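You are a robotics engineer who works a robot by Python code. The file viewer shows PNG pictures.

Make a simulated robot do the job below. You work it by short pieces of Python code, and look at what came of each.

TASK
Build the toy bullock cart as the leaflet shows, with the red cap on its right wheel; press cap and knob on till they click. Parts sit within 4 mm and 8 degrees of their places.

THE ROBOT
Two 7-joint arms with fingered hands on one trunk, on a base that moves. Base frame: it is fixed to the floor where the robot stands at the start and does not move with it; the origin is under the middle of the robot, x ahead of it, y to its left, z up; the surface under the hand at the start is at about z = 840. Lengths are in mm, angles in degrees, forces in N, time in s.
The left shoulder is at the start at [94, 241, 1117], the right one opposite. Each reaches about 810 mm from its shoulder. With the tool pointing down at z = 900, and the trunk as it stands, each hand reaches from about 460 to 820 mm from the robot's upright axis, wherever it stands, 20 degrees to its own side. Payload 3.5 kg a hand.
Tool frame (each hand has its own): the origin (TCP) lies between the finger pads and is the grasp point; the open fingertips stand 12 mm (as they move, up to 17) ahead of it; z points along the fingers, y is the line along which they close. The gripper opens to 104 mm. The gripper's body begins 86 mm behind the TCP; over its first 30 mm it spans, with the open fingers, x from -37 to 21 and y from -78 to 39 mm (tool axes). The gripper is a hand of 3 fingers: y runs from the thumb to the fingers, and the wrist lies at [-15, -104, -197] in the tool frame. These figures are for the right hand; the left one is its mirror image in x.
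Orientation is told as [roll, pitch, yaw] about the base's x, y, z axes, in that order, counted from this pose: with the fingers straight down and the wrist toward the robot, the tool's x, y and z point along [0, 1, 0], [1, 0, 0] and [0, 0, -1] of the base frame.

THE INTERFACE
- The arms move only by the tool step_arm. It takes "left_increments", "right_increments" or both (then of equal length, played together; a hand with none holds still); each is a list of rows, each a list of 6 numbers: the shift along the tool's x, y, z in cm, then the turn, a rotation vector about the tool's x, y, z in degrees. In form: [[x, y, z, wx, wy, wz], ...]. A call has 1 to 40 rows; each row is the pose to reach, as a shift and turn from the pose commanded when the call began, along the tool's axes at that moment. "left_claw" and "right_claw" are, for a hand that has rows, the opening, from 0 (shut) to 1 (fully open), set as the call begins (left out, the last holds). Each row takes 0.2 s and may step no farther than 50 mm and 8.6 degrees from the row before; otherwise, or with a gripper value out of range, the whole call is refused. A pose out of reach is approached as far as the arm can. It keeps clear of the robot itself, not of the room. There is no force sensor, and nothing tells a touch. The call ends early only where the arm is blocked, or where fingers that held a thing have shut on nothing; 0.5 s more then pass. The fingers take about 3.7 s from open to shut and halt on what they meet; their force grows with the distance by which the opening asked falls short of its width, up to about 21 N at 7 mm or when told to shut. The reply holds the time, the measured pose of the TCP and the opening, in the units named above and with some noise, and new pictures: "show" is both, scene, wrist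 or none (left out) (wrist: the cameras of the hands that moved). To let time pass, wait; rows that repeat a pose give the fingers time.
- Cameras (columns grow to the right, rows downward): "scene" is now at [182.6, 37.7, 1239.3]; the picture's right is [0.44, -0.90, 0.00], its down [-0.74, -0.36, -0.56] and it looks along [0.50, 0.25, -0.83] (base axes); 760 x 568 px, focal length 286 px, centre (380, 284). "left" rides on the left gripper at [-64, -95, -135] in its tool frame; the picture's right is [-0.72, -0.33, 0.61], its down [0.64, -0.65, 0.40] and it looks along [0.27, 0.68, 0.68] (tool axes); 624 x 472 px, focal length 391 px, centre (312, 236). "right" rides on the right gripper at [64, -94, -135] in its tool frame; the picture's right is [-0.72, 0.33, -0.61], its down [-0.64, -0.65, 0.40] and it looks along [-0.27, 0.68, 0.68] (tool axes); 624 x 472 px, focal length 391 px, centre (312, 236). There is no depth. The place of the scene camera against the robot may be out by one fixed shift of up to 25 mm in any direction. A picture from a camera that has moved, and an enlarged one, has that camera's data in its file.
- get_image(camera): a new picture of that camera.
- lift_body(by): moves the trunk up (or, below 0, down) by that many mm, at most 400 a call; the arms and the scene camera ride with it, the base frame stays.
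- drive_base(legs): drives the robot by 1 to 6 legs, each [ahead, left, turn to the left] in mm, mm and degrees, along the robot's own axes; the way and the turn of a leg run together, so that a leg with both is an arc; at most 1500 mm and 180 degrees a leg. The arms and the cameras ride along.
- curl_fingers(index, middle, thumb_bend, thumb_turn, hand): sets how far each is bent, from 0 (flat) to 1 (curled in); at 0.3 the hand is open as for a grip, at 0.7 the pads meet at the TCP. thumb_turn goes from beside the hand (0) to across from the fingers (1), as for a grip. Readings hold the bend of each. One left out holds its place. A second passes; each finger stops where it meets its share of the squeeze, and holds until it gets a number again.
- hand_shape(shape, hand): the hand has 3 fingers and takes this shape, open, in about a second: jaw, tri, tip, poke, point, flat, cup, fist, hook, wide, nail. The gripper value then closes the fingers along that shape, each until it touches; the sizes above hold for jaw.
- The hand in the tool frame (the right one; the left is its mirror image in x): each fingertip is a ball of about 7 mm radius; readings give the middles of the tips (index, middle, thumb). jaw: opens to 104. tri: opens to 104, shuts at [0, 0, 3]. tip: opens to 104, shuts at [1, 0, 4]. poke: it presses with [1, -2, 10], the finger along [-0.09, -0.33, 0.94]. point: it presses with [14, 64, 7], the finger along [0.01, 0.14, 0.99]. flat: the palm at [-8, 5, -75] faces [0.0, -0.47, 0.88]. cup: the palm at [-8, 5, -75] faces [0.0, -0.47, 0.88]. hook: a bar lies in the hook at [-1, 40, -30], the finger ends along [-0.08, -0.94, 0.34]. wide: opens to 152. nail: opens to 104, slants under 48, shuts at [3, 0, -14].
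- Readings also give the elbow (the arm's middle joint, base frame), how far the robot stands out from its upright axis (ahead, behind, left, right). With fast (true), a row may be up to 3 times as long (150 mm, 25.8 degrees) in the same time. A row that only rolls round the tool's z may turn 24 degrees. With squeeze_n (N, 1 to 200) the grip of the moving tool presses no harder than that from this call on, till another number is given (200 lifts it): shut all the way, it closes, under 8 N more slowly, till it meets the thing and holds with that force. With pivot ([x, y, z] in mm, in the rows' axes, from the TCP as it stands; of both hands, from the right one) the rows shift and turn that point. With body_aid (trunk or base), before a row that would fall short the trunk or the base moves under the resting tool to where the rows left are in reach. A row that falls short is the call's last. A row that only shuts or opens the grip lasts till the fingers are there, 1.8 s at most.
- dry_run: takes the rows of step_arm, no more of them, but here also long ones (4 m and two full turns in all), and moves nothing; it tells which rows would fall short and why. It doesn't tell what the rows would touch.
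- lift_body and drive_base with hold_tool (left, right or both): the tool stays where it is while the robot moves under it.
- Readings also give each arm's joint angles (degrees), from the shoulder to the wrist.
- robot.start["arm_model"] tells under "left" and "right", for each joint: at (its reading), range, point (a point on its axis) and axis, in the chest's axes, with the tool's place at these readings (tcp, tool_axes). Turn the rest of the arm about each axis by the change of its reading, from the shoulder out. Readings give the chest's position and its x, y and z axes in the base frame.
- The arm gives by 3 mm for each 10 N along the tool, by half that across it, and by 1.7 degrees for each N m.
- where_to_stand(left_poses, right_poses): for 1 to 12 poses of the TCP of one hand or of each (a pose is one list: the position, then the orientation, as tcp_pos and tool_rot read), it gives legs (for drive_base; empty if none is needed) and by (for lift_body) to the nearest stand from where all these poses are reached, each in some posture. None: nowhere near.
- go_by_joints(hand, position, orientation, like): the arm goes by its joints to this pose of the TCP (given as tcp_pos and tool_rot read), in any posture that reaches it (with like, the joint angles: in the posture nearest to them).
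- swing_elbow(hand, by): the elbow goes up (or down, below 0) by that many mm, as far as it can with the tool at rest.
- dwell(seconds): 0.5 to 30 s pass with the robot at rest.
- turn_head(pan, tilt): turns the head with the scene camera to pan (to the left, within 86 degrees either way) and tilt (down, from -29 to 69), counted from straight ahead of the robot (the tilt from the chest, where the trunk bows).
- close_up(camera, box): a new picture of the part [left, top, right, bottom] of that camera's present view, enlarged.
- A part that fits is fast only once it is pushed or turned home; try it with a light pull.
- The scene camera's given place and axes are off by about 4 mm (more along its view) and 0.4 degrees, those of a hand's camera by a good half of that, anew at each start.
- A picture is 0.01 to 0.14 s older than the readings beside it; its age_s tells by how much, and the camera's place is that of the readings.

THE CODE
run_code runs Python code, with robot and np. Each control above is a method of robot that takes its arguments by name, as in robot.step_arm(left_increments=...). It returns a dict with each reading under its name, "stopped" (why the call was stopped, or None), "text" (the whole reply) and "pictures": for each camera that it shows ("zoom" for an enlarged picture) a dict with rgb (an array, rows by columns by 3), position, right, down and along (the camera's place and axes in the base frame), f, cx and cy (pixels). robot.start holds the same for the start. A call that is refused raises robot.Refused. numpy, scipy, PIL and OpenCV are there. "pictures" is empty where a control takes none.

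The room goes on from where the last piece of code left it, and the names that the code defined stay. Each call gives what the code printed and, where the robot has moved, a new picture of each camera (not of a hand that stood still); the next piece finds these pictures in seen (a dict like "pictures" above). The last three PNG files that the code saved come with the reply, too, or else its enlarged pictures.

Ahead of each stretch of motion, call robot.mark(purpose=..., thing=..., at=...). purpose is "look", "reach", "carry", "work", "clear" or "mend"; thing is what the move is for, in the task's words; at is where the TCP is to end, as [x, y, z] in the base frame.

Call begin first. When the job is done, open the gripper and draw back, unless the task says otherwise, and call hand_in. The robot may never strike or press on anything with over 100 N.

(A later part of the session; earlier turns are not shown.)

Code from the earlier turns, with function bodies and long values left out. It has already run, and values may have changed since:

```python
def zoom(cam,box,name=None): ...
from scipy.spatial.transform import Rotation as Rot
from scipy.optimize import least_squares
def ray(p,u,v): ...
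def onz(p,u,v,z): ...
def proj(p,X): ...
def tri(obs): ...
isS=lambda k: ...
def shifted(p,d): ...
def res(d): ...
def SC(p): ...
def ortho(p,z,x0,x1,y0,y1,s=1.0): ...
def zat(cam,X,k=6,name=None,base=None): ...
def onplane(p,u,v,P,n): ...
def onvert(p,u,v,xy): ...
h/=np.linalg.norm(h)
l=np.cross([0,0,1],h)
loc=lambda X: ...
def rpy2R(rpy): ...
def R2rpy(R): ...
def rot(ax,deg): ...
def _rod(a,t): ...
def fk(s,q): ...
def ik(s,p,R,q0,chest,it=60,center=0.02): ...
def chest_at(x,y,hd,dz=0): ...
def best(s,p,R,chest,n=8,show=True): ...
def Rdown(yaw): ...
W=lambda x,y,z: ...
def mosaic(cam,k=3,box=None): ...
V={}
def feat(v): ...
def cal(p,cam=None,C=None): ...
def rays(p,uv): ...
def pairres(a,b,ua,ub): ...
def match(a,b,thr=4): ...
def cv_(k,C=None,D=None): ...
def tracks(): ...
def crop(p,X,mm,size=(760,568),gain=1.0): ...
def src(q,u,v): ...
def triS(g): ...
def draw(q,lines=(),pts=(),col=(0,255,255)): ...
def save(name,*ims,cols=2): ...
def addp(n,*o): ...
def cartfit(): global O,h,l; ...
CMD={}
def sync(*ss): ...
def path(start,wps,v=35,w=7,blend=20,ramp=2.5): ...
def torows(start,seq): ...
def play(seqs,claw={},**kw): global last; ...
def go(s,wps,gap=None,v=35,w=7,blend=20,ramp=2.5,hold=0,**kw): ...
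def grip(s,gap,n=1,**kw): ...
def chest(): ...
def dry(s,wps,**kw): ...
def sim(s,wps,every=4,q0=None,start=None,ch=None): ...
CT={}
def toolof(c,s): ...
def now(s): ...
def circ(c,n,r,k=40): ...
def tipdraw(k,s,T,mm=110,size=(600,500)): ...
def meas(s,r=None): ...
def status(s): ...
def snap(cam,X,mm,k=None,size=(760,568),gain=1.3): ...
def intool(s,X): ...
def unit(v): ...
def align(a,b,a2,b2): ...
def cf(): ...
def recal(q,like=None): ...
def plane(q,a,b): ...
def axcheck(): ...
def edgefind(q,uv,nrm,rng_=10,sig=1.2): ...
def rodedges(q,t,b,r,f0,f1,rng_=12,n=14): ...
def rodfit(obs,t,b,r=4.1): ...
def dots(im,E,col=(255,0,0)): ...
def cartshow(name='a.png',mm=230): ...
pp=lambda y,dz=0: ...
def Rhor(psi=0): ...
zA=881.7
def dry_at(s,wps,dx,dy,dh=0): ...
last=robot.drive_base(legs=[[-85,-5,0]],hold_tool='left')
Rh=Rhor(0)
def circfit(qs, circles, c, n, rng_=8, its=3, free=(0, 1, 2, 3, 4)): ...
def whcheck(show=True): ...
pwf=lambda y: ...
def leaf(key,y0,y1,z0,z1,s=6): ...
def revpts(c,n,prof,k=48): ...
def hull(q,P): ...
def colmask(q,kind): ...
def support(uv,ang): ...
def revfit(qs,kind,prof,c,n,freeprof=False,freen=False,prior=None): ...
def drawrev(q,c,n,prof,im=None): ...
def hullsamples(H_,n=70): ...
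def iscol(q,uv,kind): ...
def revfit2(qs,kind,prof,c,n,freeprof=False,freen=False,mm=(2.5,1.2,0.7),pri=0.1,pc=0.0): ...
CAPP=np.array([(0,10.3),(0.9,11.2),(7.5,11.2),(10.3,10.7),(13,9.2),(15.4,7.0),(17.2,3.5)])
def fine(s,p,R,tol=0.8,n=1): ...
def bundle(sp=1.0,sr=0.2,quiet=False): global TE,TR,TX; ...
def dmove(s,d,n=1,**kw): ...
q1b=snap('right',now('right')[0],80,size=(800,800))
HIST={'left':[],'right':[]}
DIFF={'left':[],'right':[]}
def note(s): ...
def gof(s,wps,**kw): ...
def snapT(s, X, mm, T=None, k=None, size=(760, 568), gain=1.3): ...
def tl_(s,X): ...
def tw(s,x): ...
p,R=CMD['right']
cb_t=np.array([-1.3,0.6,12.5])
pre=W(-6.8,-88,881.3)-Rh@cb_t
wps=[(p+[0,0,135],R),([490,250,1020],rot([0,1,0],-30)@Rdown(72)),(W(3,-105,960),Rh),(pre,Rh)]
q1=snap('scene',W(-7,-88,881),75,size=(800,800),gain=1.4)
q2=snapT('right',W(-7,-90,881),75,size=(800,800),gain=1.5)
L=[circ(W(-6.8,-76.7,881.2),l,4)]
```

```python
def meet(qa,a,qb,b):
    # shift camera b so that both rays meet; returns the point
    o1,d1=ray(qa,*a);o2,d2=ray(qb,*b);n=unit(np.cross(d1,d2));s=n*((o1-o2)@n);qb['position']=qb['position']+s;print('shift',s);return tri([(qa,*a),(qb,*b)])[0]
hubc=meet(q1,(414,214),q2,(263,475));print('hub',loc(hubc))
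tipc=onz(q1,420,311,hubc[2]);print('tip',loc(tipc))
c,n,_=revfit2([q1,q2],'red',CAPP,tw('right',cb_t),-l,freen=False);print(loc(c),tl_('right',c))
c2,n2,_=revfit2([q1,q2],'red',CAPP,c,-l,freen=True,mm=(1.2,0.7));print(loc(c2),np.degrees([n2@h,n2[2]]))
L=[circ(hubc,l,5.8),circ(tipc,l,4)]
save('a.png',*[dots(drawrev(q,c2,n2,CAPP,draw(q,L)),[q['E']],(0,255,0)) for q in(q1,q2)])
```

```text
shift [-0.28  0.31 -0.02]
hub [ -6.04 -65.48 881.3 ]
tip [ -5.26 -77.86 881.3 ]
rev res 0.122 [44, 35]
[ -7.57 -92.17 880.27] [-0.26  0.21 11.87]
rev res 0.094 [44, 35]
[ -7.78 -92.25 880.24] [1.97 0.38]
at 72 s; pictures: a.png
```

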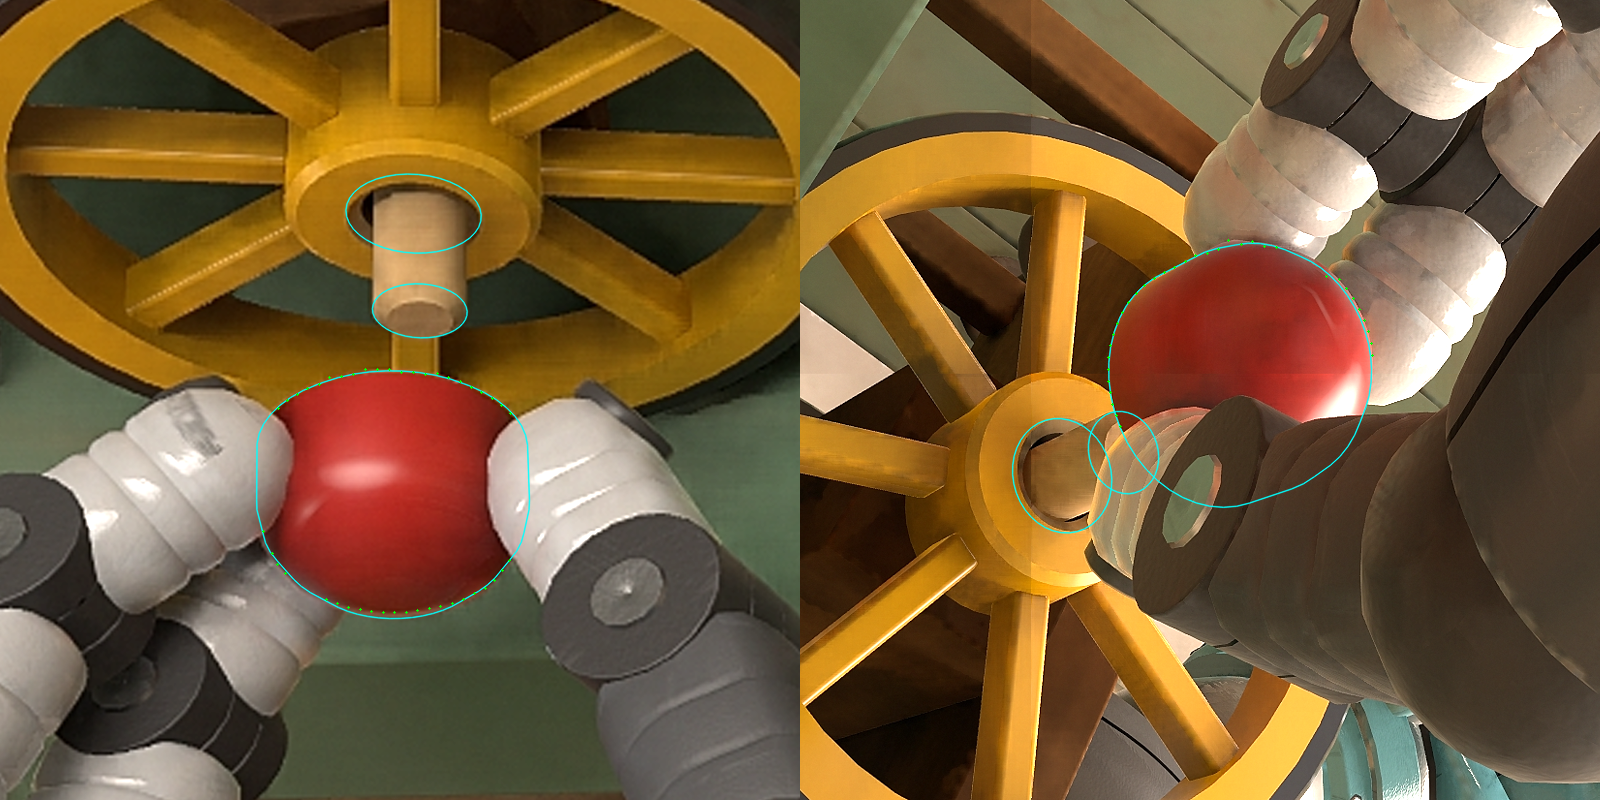

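```python
cb_t=tl_('right',(c+c2)/2);Rcap=CMD['right'][1];tl=loc(tipc)
pc_=lambda y: W(tl[0]-0.1,y,tl[2]-0.1)-Rcap@cb_t
go('right',[(pc_(-82),Rcap),(pc_(-74),Rcap)],v=4,blend=1.5)
def capcheck():
    q1=snap('scene',W(-7,-72,881),80,size=(800,800),gain=1.4);q2=snapT('right',W(-7,-76,881),80,size=(800,800),gain=1.5)
    c,n,_=revfit2([q1,q2],'red',CAPP,tw('right',cb_t),-l,freen=False);print('cap',loc(c),tl_('right',c),'cmd',loc(tw('right',cb_t)))
    L=[circ(hubc,l,5.8),circ(hubc+2.5*l,l,38.9),circ(hubc,l,10)]
    save('a.png',*[dots(drawrev(q,c,n,CAPP,draw(q,L)),[q['E']],(0,255,0)) for q in(q1,q2)])
    q3=snap('left',W(-7,50,zA),90,size=(700,700));save('b.png',q3);return q1,q2,q3
q1,q2,q3=capcheck()
```

```text
right [330.52 461.86 882.12] [-89.73   0.05 105.41] read [330.1, 461.2, 882.7] err [ 2.57 -0.07  1.03] [-0.14 -0.42 -0.09] gap 13.7 
    q [55.0, -1.1, -92.3, 97.5, -41.8, -45.4, -6.7] elbow [182.8, 30.0, 894.2] tips [[6.3, 12.7, 4.0], [-10.8, 11.1, 3.7], [0.5, -16.3, 2.9]]
rev res 0.115 [27, 31]
cap [ -6.01 -72.03 881.83] [-0.89  0.97 13.79] cmd [ -5.36 -74.   881.2 ]
at 73 s; pictures: scene, right, a.png, b.png
```

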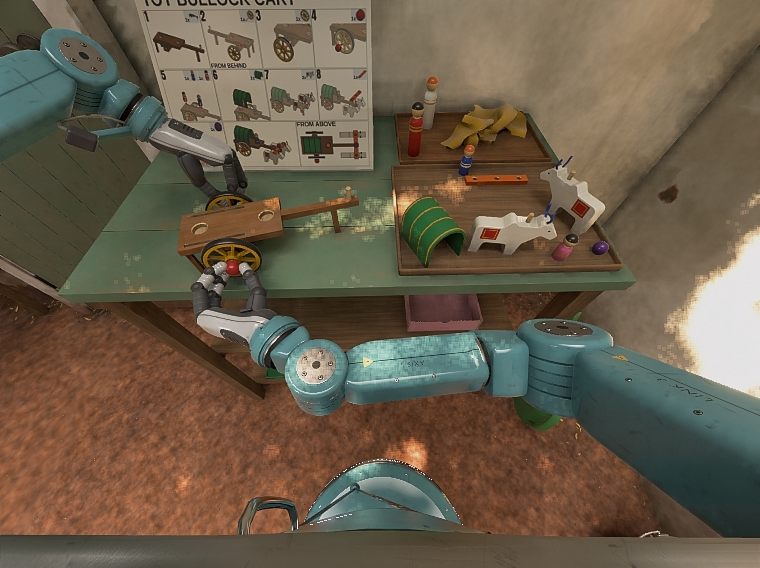

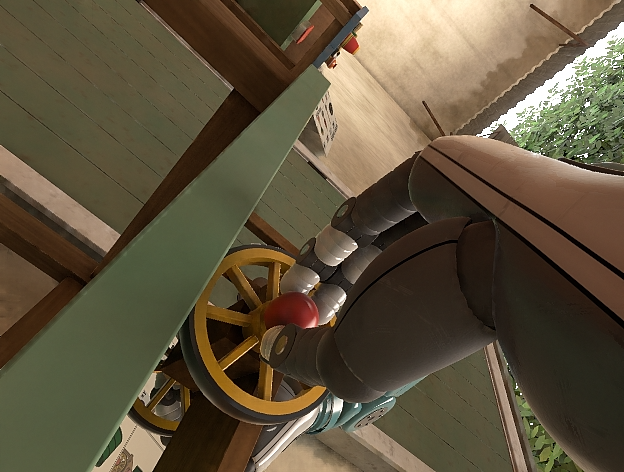

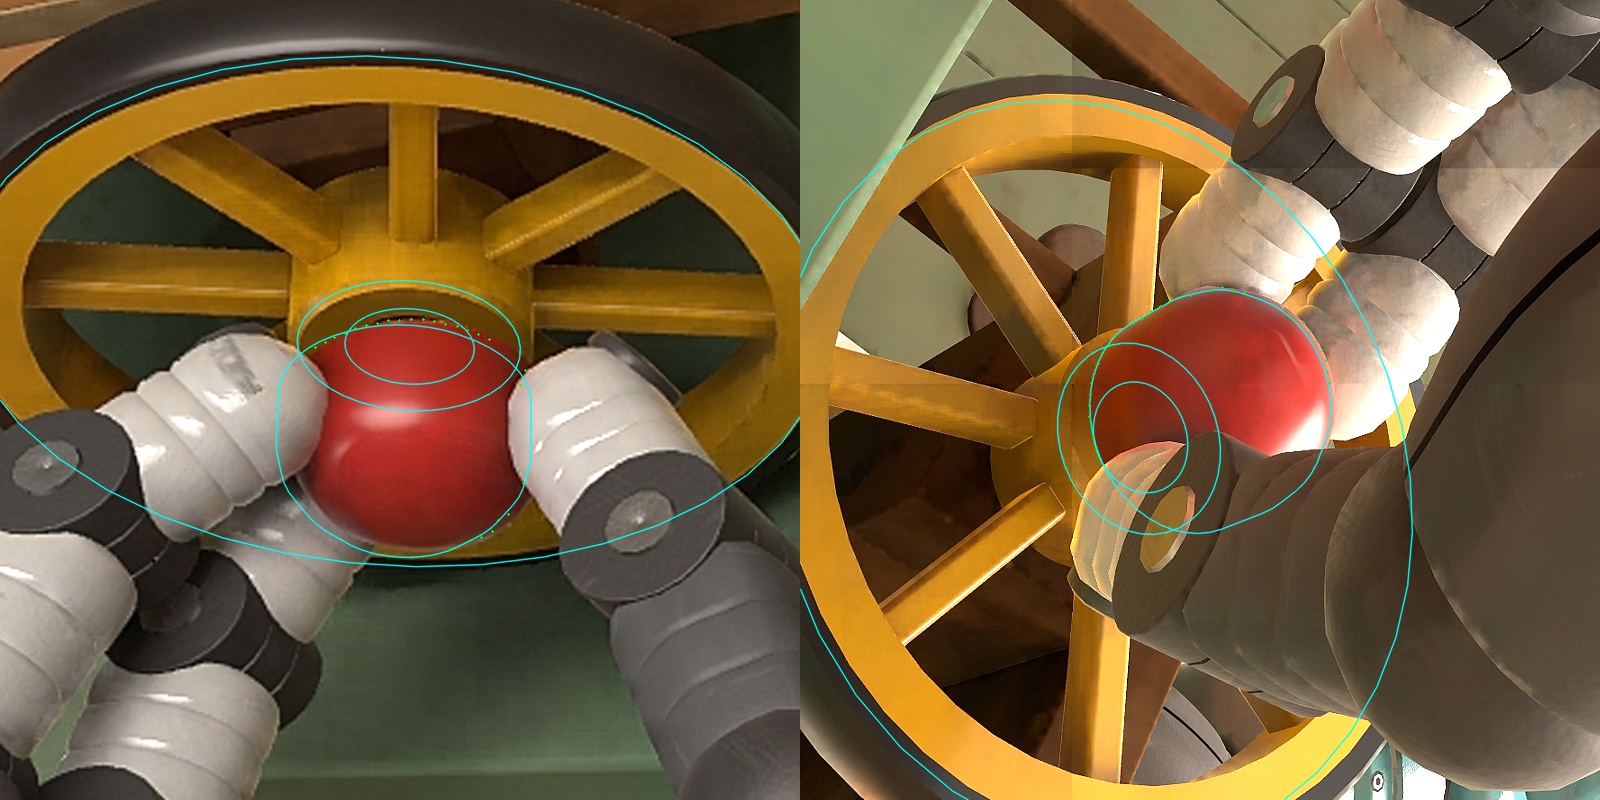

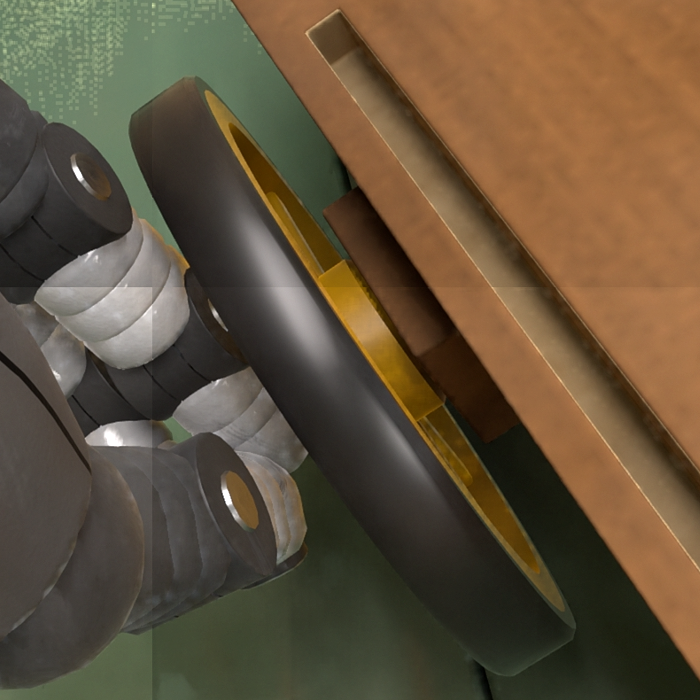

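```python
robot.mark(purpose='work',thing='red cap',at=[float(a) for a in pc_(-66)])
def both(dr,dl,n=3,hold=0,**kw):
    S={}
    for s,d in(('right',dr),('left',dl)):
        p,R=CMD[s];q=[(p+np.array(d)*(i+1)/n,R) for i in range(n)];S[s]=q+q[-1:]*hold
    return play(S,**kw)
sync('left');L0=CMD['left'];R0c=CMD['right']
both(10*l,-1.5*l,4)
q1,q2,q3=capcheck()
```

```text
right [336.19 463.71 879.43] [-89.66  -0.12 105.79] read [334.0, 464.3, 881.0] err [-1.41 -0.85 -1.66] [-0.   -0.31  0.3 ] gap 13.9 
    q [56.1, -1.5, -92.7, 96.2, -41.7, -44.8, -5.1] elbow [189.3, 30.8, 900.5] tips [[6.3, 12.7, 4.0], [-11.1, 11.3, 3.1], [0.5, -16.3, 2.9]]
left [480.16 510.32 885.58] [ -9.62   0.25 -74.52] read [480.5, 510.4, 884.9] err [3.66 0.36 1.03] [ 0.12 -0.36  0.15] gap 0.0 
    q [93.0, 42.5, -80.3, 56.4, 119.2, -79.6, -61.6] elbow [220.1, 657.5, 1083.5] tips [[-5.6, 3.2, 4.0], [11.0, 1.3, 3.0], [1.1, -5.7, 2.4]]
rev res 0.131 [21, 31]
cap [ -3.39 -67.05 880.33] [ 0.66 -1.64  8.78] cmd [ -5.36 -64.   881.2 ]
at 75 s; pictures: scene, right, a.png, b.png
```

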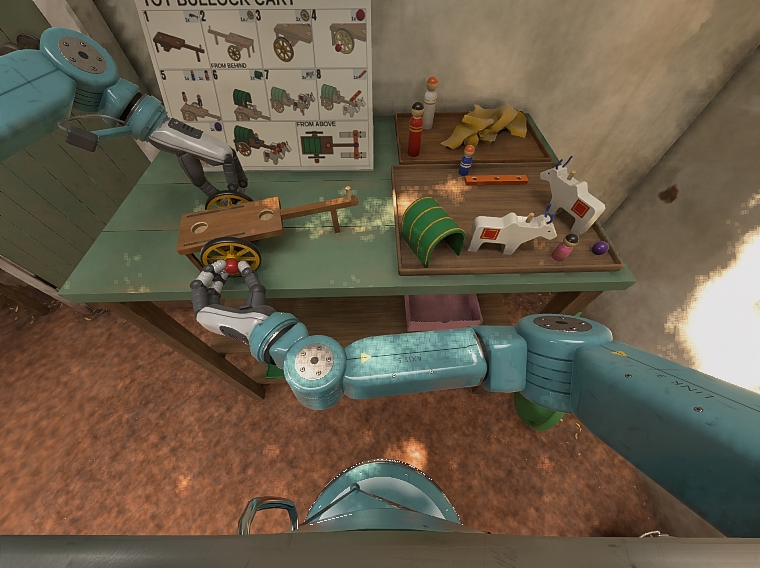

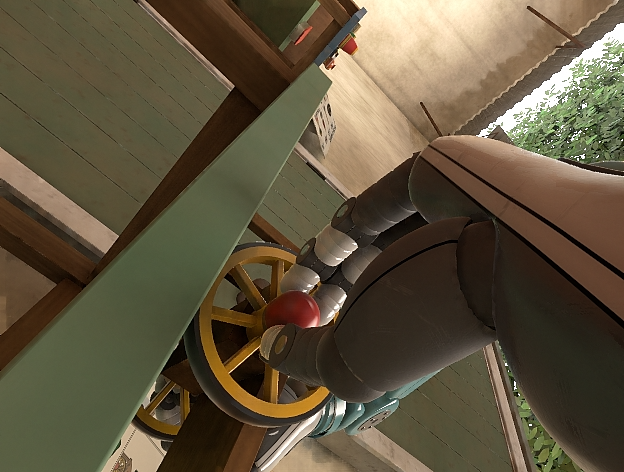

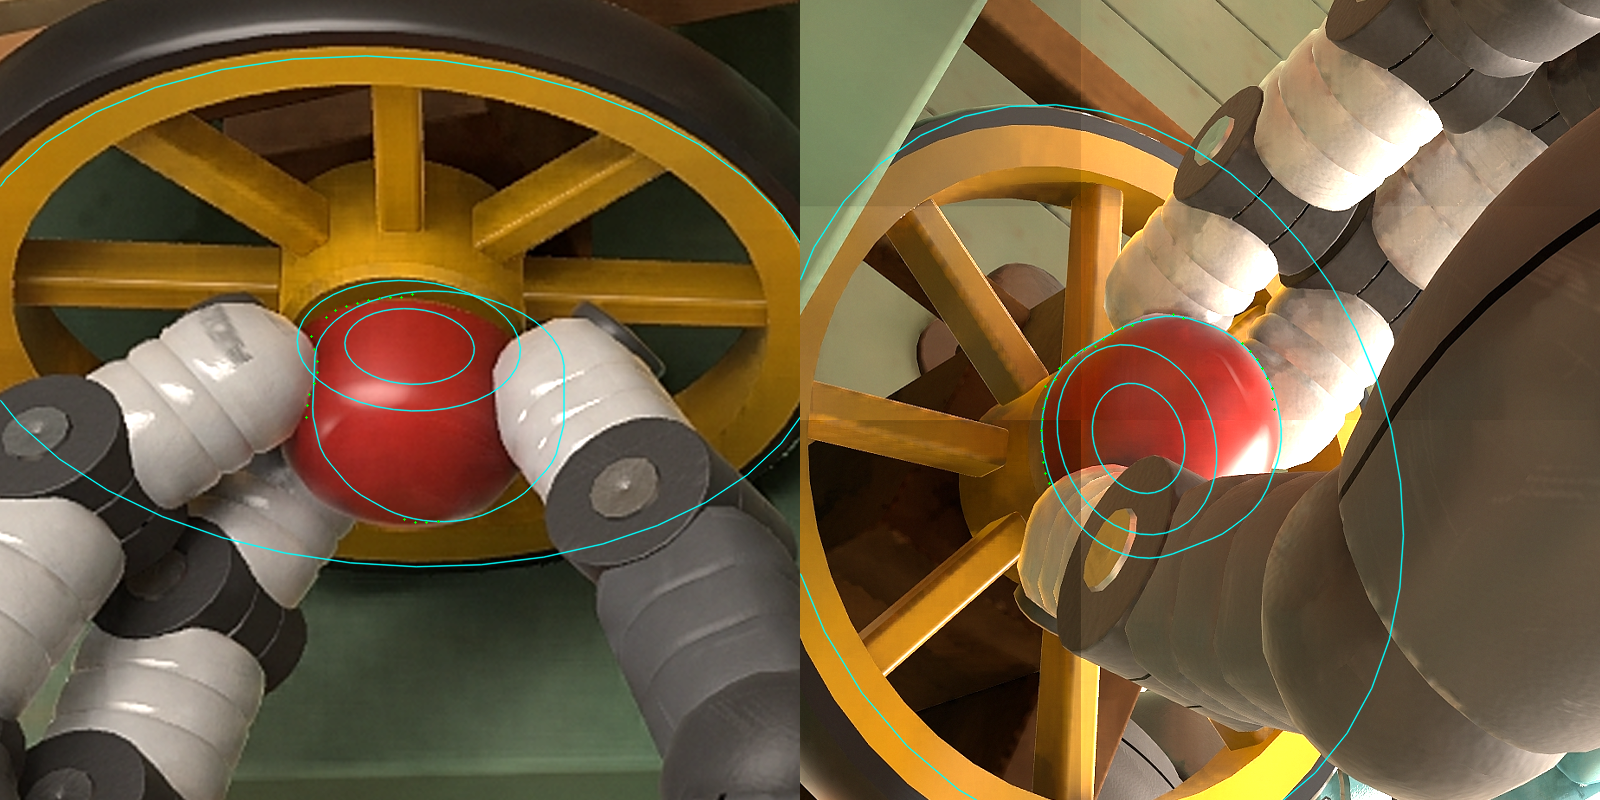

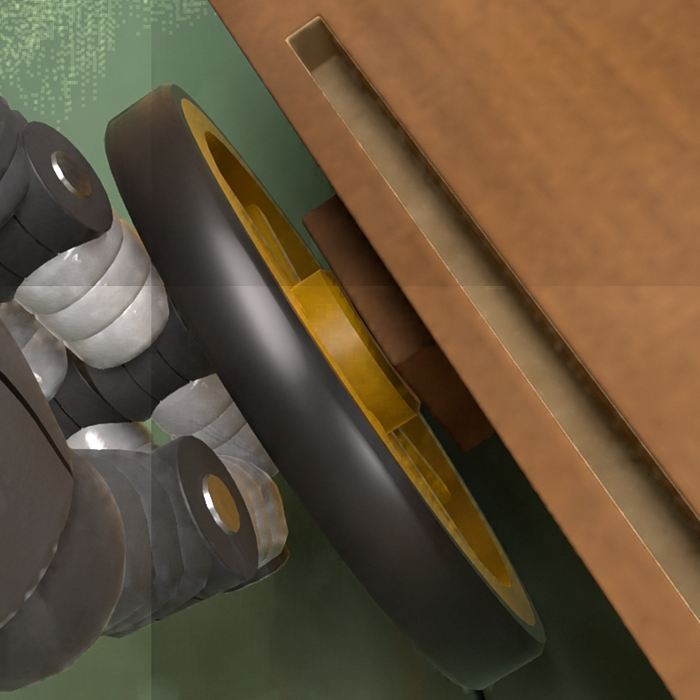

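```python
def look2():
    q1=snap('scene',W(-7,-72,881),80,size=(700,700),gain=1.5);q2=snap('right',W(-7,-72,881),80,size=(700,700),gain=1.5);q3=snap('left',W(-7,50,zA),90,size=(700,700),gain=1.6)
    save('a.png',q1,q2);save('b.png',q3);return q1,q2,q3
prev=(q1,q2,q3)
both(3*l,-2*l,2,squeeze_n=200,claw={'right':0})
q1,q2,q3=look2()
```

```text
right [336.77 466.22 881.03] [-89.61  -0.02 105.95] read [335.0, 466.8, 881.0] err [-3.72  0.87 -0.05] [-0.11 -0.28  0.46] gap 12.9 
    q [56.2, -1.5, -92.6, 96.0, -41.6, -44.5, -5.1] elbow [188.5, 33.9, 900.1] tips [[4.6, 12.0, 4.2], [-11.0, 9.1, 3.3], [1.0, -14.8, 1.7]]
left [479.87 509.91 885.56] [ -9.46   0.21 -74.45] read [477.2, 510.7, 885.6] err [5.3  0.48 1.  ] [ 0.12 -0.52  0.22] gap 0.0 
    q [93.0, 42.7, -80.2, 57.0, 119.1, -79.4, -61.3] elbow [218.7, 658.7, 1085.3] tips [[-5.6, 3.2, 4.0], [11.0, 1.3, 3.0], [1.7, -7.4, 1.7]]
at 75 s; pictures: scene, a.png, b.png
```

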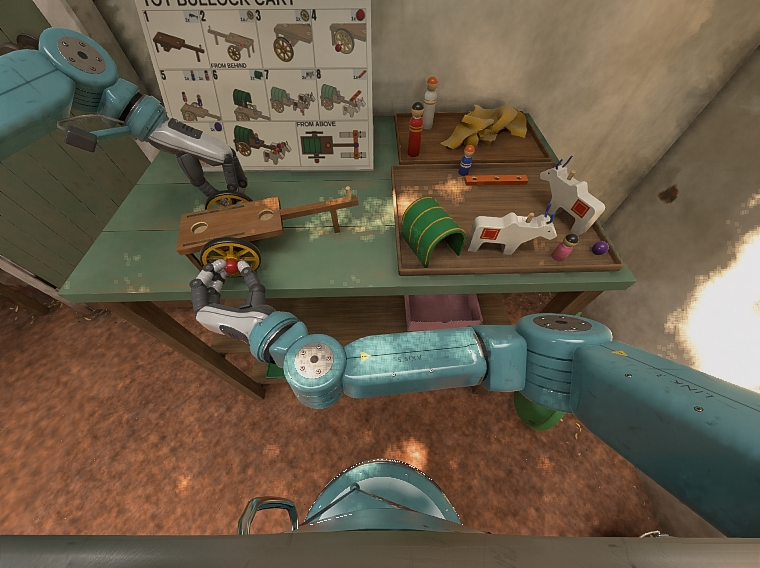

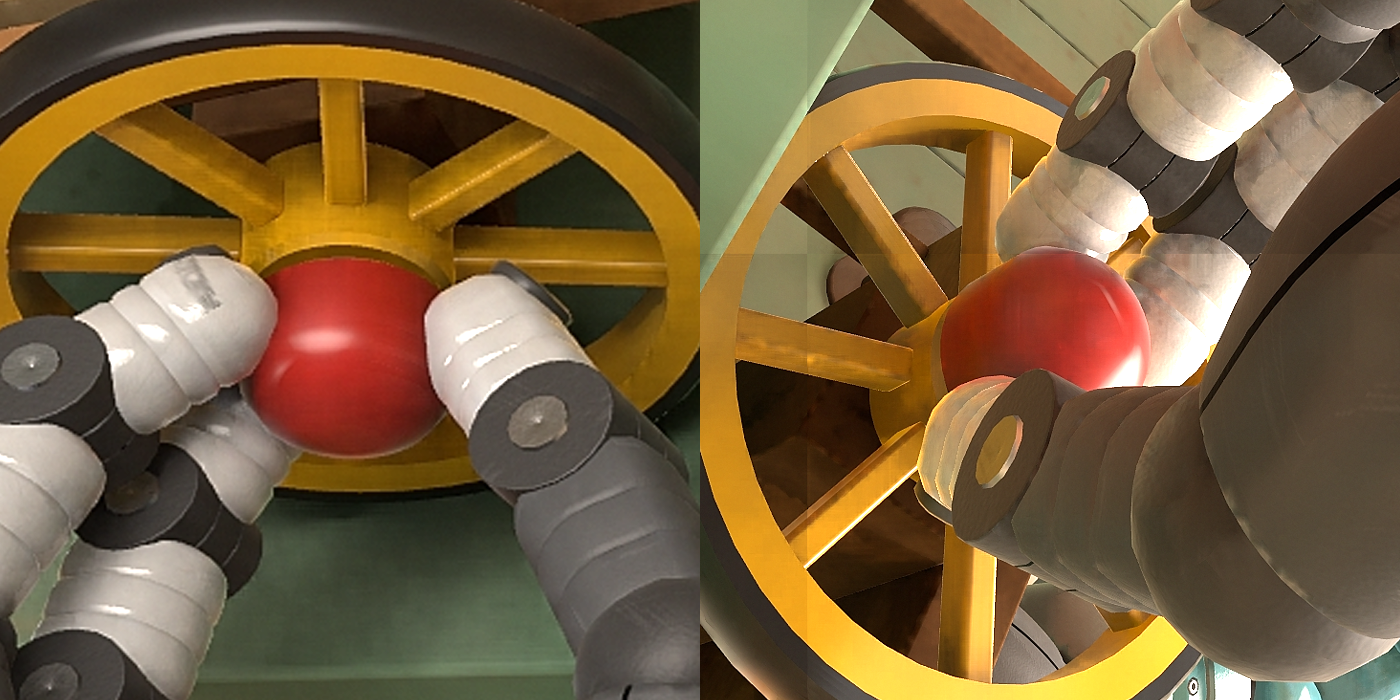

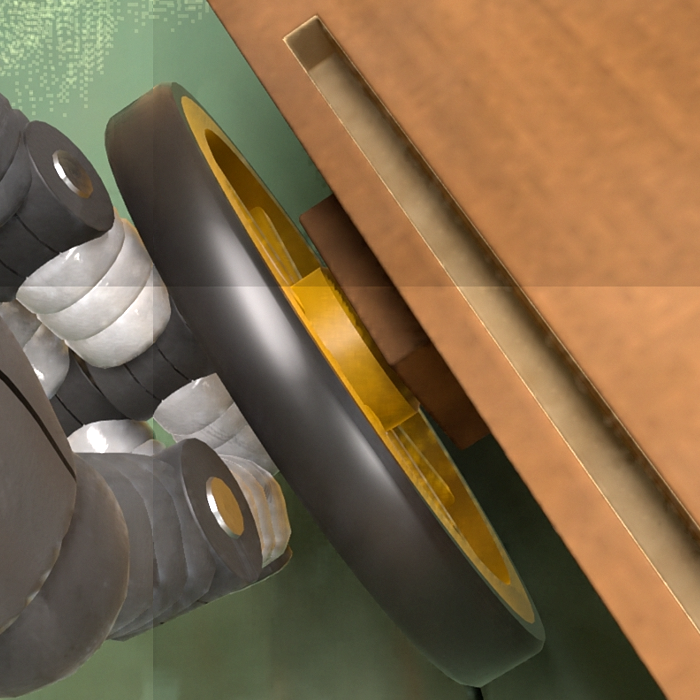

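```python
print(last['text'][:200],'...',last['text'][-200:])
a=leaf('s1',385,425,850,915,14);b=leaf('l0',385,425,850,915,14);c_=leaf('l1',385,425,850,915,14)
save('a.png',a,b,c_,cols=3)
```

```text
time_s: 75.3
left_tcp_pos: [477.2, 510.7, 885.6]
left_tool_rot: [-9.4, 0.2, -74.4]
left_finger_gap: 0.0
left_shape: jaw
left_bend: [0.71, 0.72, 0.69, 1.0]
left_fingertips: [[-5.6, 3.2, 4.0], [11.0, 1. ... 1.2, 236.5, -0.1]
stands out: [653.0, 240.0, 489.0, 295.0]
chest position: [-39.0, 236.2, 1120.3]
chest axes: [[0.9785, 0.0, -0.206], [0.0, 1.0, 0.0], [0.206, 0.0, 0.9785]]
head pan, tilt: [0.1, 55.9]
at 75 s; pictures: a.png
```

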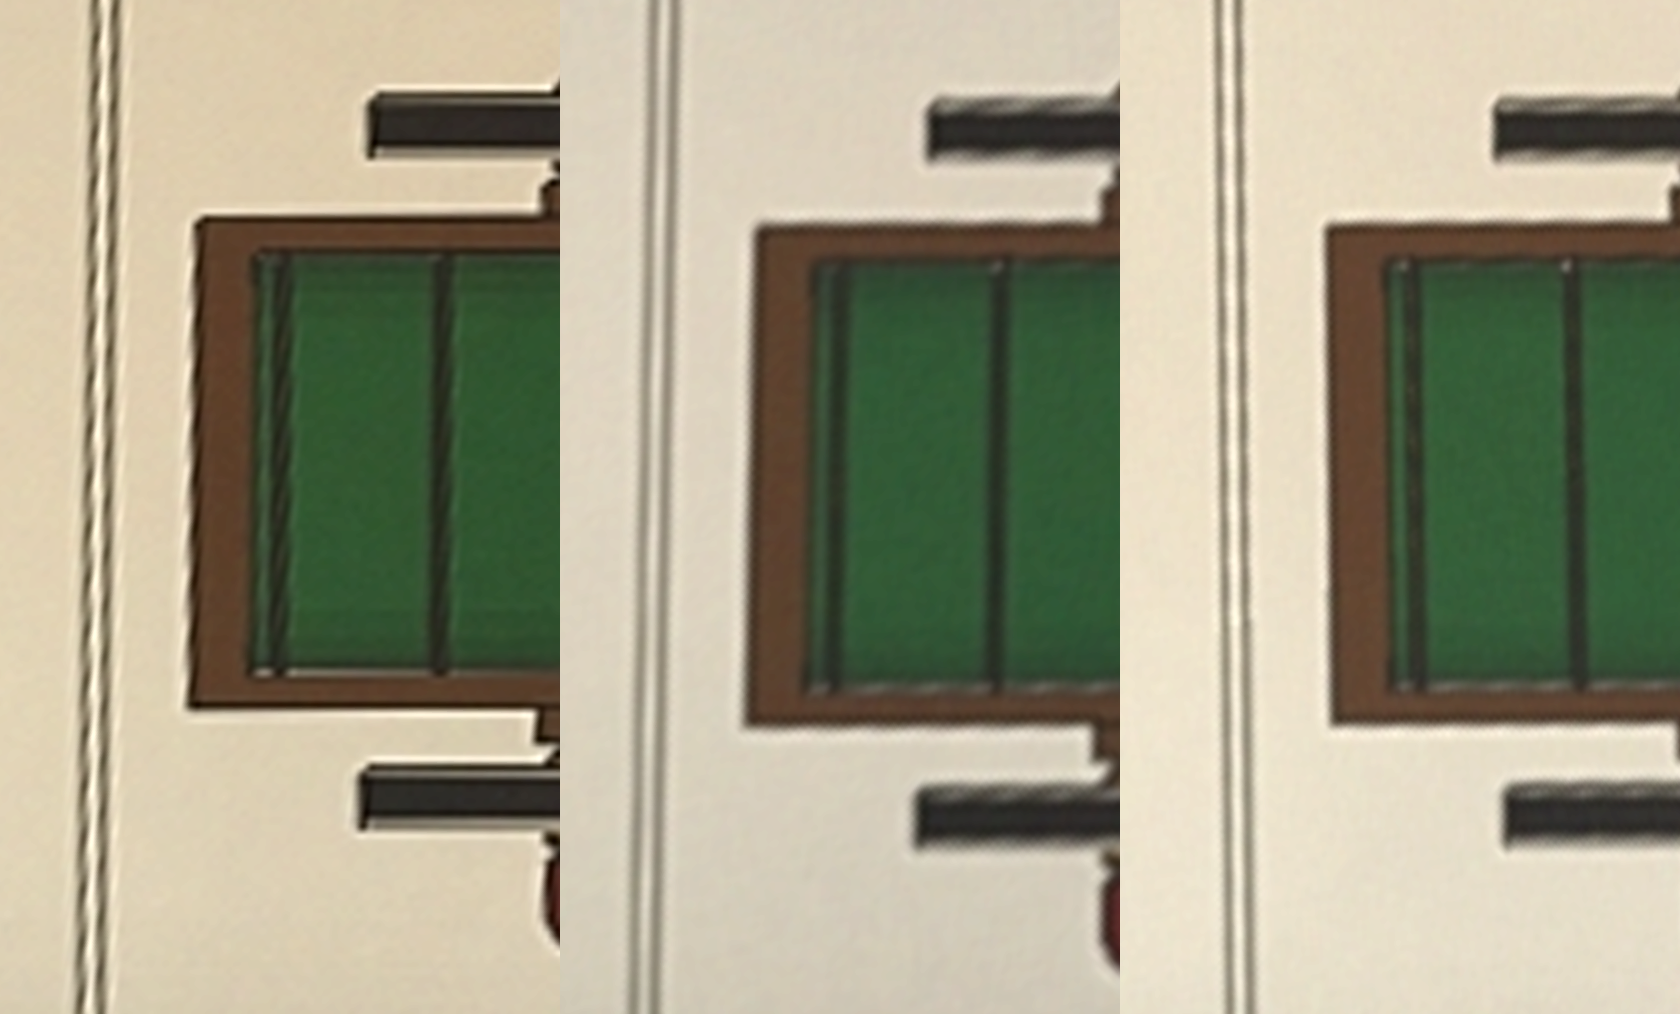

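```python
k=snap('scene',[662,380,882],70,k=6,size=(500,700))['key']
save('a.png',leaf('s1',365,395,850,915,16),leaf(k,365,395,850,915,16),leaf('l1',365,395,850,915,16),cols=3)
```

```text
at 75 s; pictures: a.png
```

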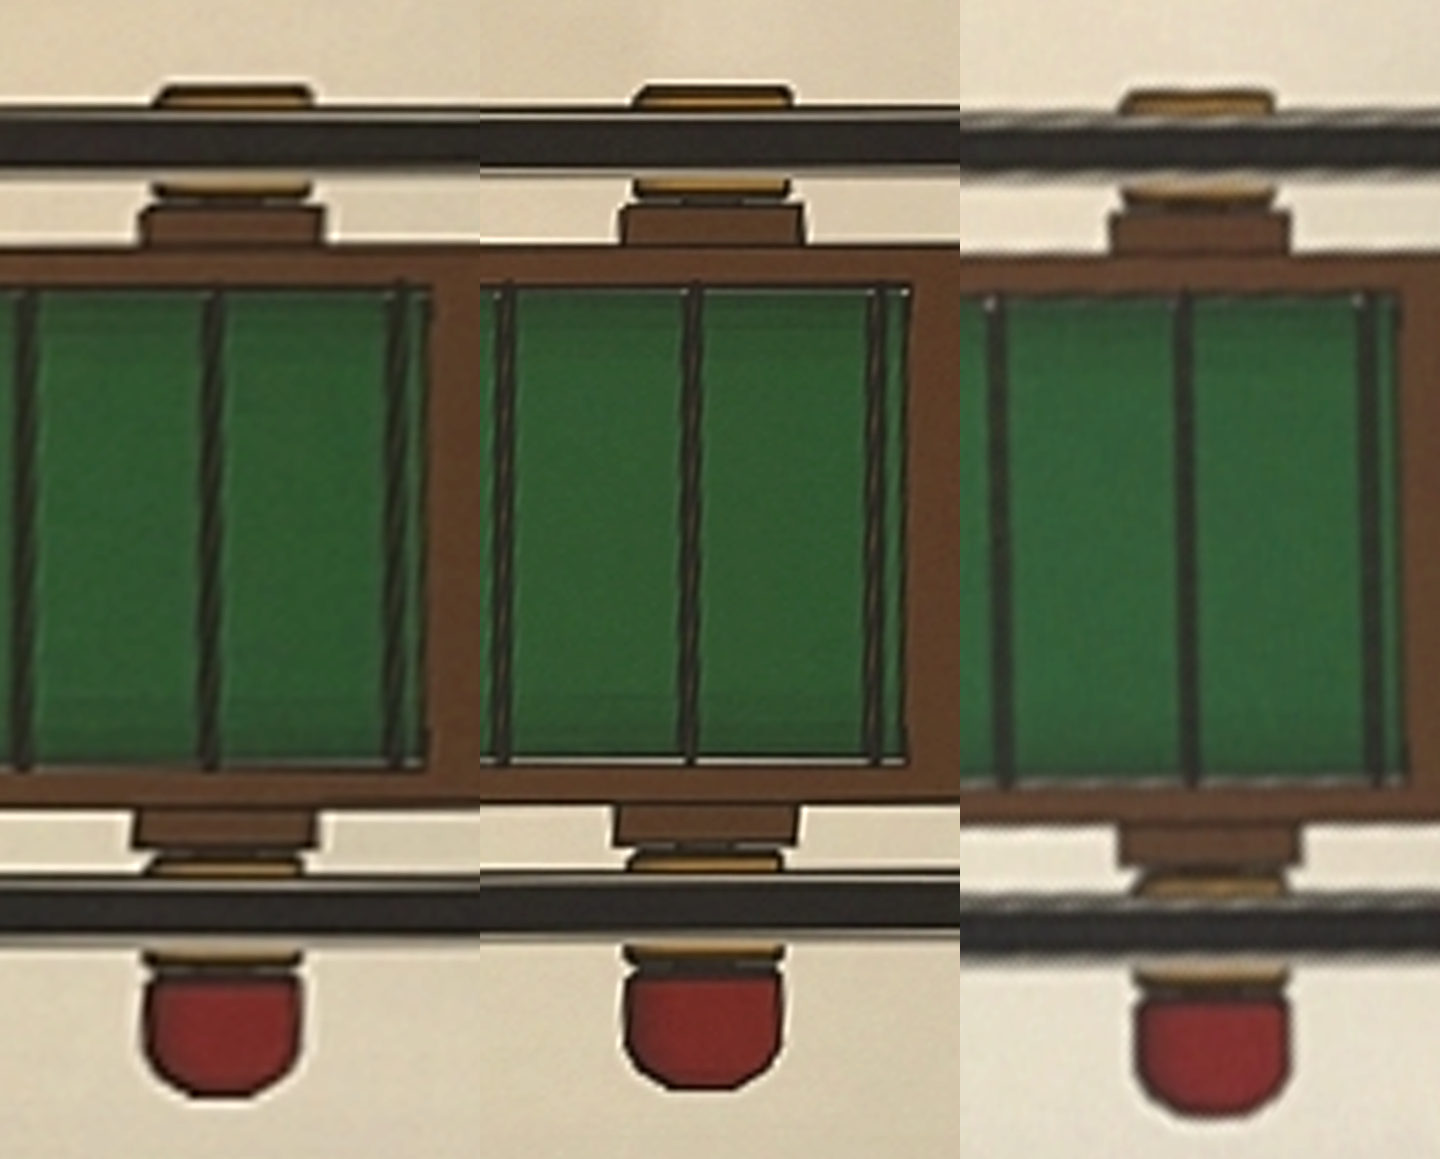

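```python
both(-10*l,6*l,4)
q1,q2,q3=look2()
```

```text
right [333.94 462.63 882.88] [-89.73   0.02 105.63] read [334.4, 463.0, 881.3] err [ 3.09 -0.09  1.79] [-0.11 -0.41  0.13] gap 12.2 
    q [55.9, -1.2, -92.7, 97.0, -41.5, -45.4, -5.7] elbow [191.5, 27.2, 897.8] tips [[5.7, 12.8, 4.1], [-11.0, 9.1, 3.3], [1.5, -16.1, 1.9]]
left [482.53 511.13 884.73] [ -9.98   0.13 -74.76] read [481.7, 510.9, 884.3] err [2.17 0.12 0.17] [-0.09 -0.04 -0.08] gap 0.0 
    q [93.0, 41.6, -80.1, 54.5, 119.3, -80.6, -62.4] elbow [223.0, 655.4, 1082.6] tips [[-5.6, 3.2, 4.0], [11.0, 1.3, 3.0], [1.7, -7.4, 1.7]]
at 77 s; pictures: scene, right, a.png, b.png
```

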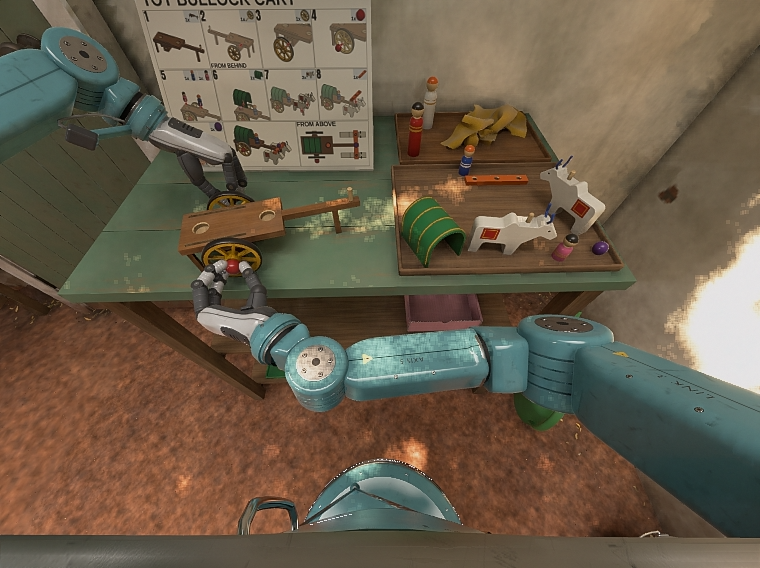

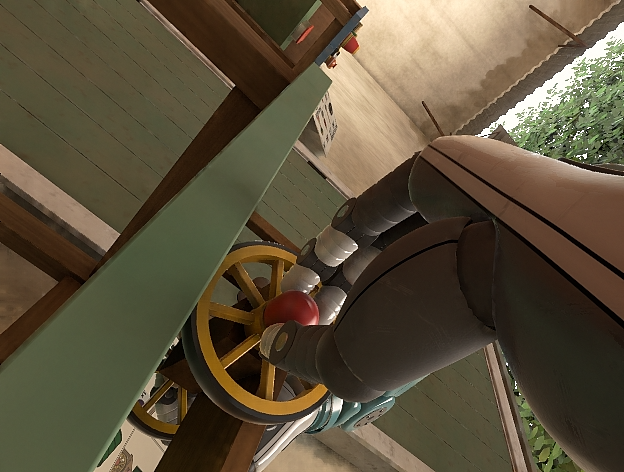

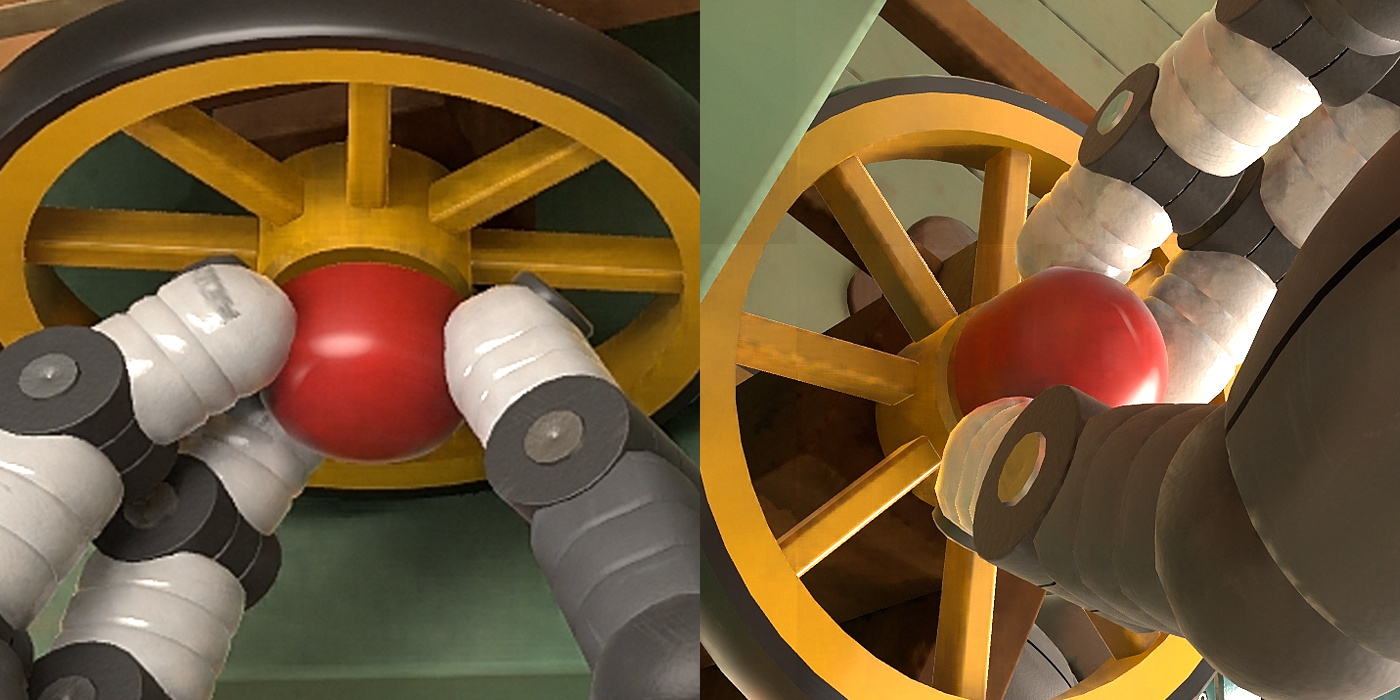

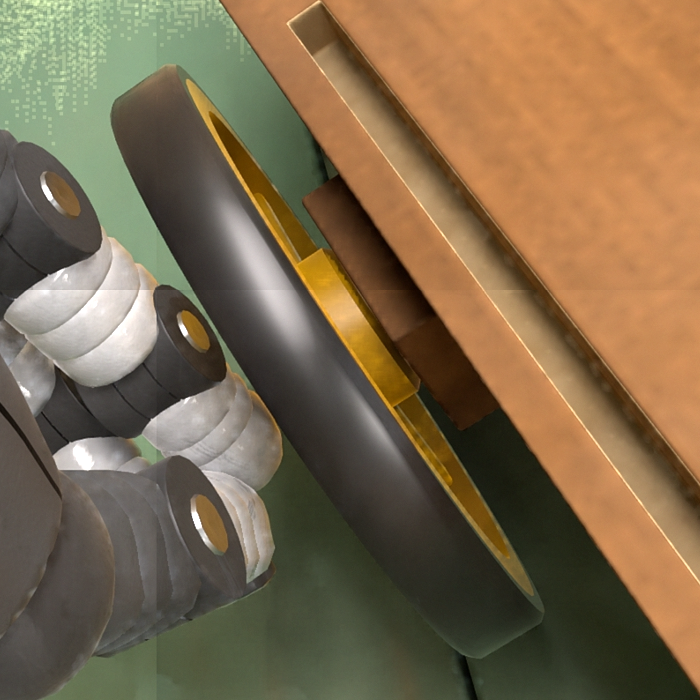

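```python
pa=snap('scene',W(-7,-55,890),110,size=(700,700),gain=1.5)
dmove('right',-3*l,2)
pb=snap('scene',W(-7,-55,890),110,size=(700,700),gain=1.5)
q1,q2,q3=look2();save('c.png',pa,pb)
```

```text
right [331.85 461.62 881.89] [-89.73   0.07 105.48] read [331.6, 461.1, 881.9] err [ 3.89 -0.31  0.81] [-0.17 -0.43 -0.01] gap 12.2 
    q [55.6, -1.0, -92.9, 97.6, -41.7, -45.8, -6.0] elbow [187.2, 30.3, 898.0] tips [[5.7, 12.8, 4.1], [-10.8, 11.6, 3.3], [1.3, -14.4, 2.1]]
at 77 s; pictures: scene, right, a.png, b.png, c.png
```

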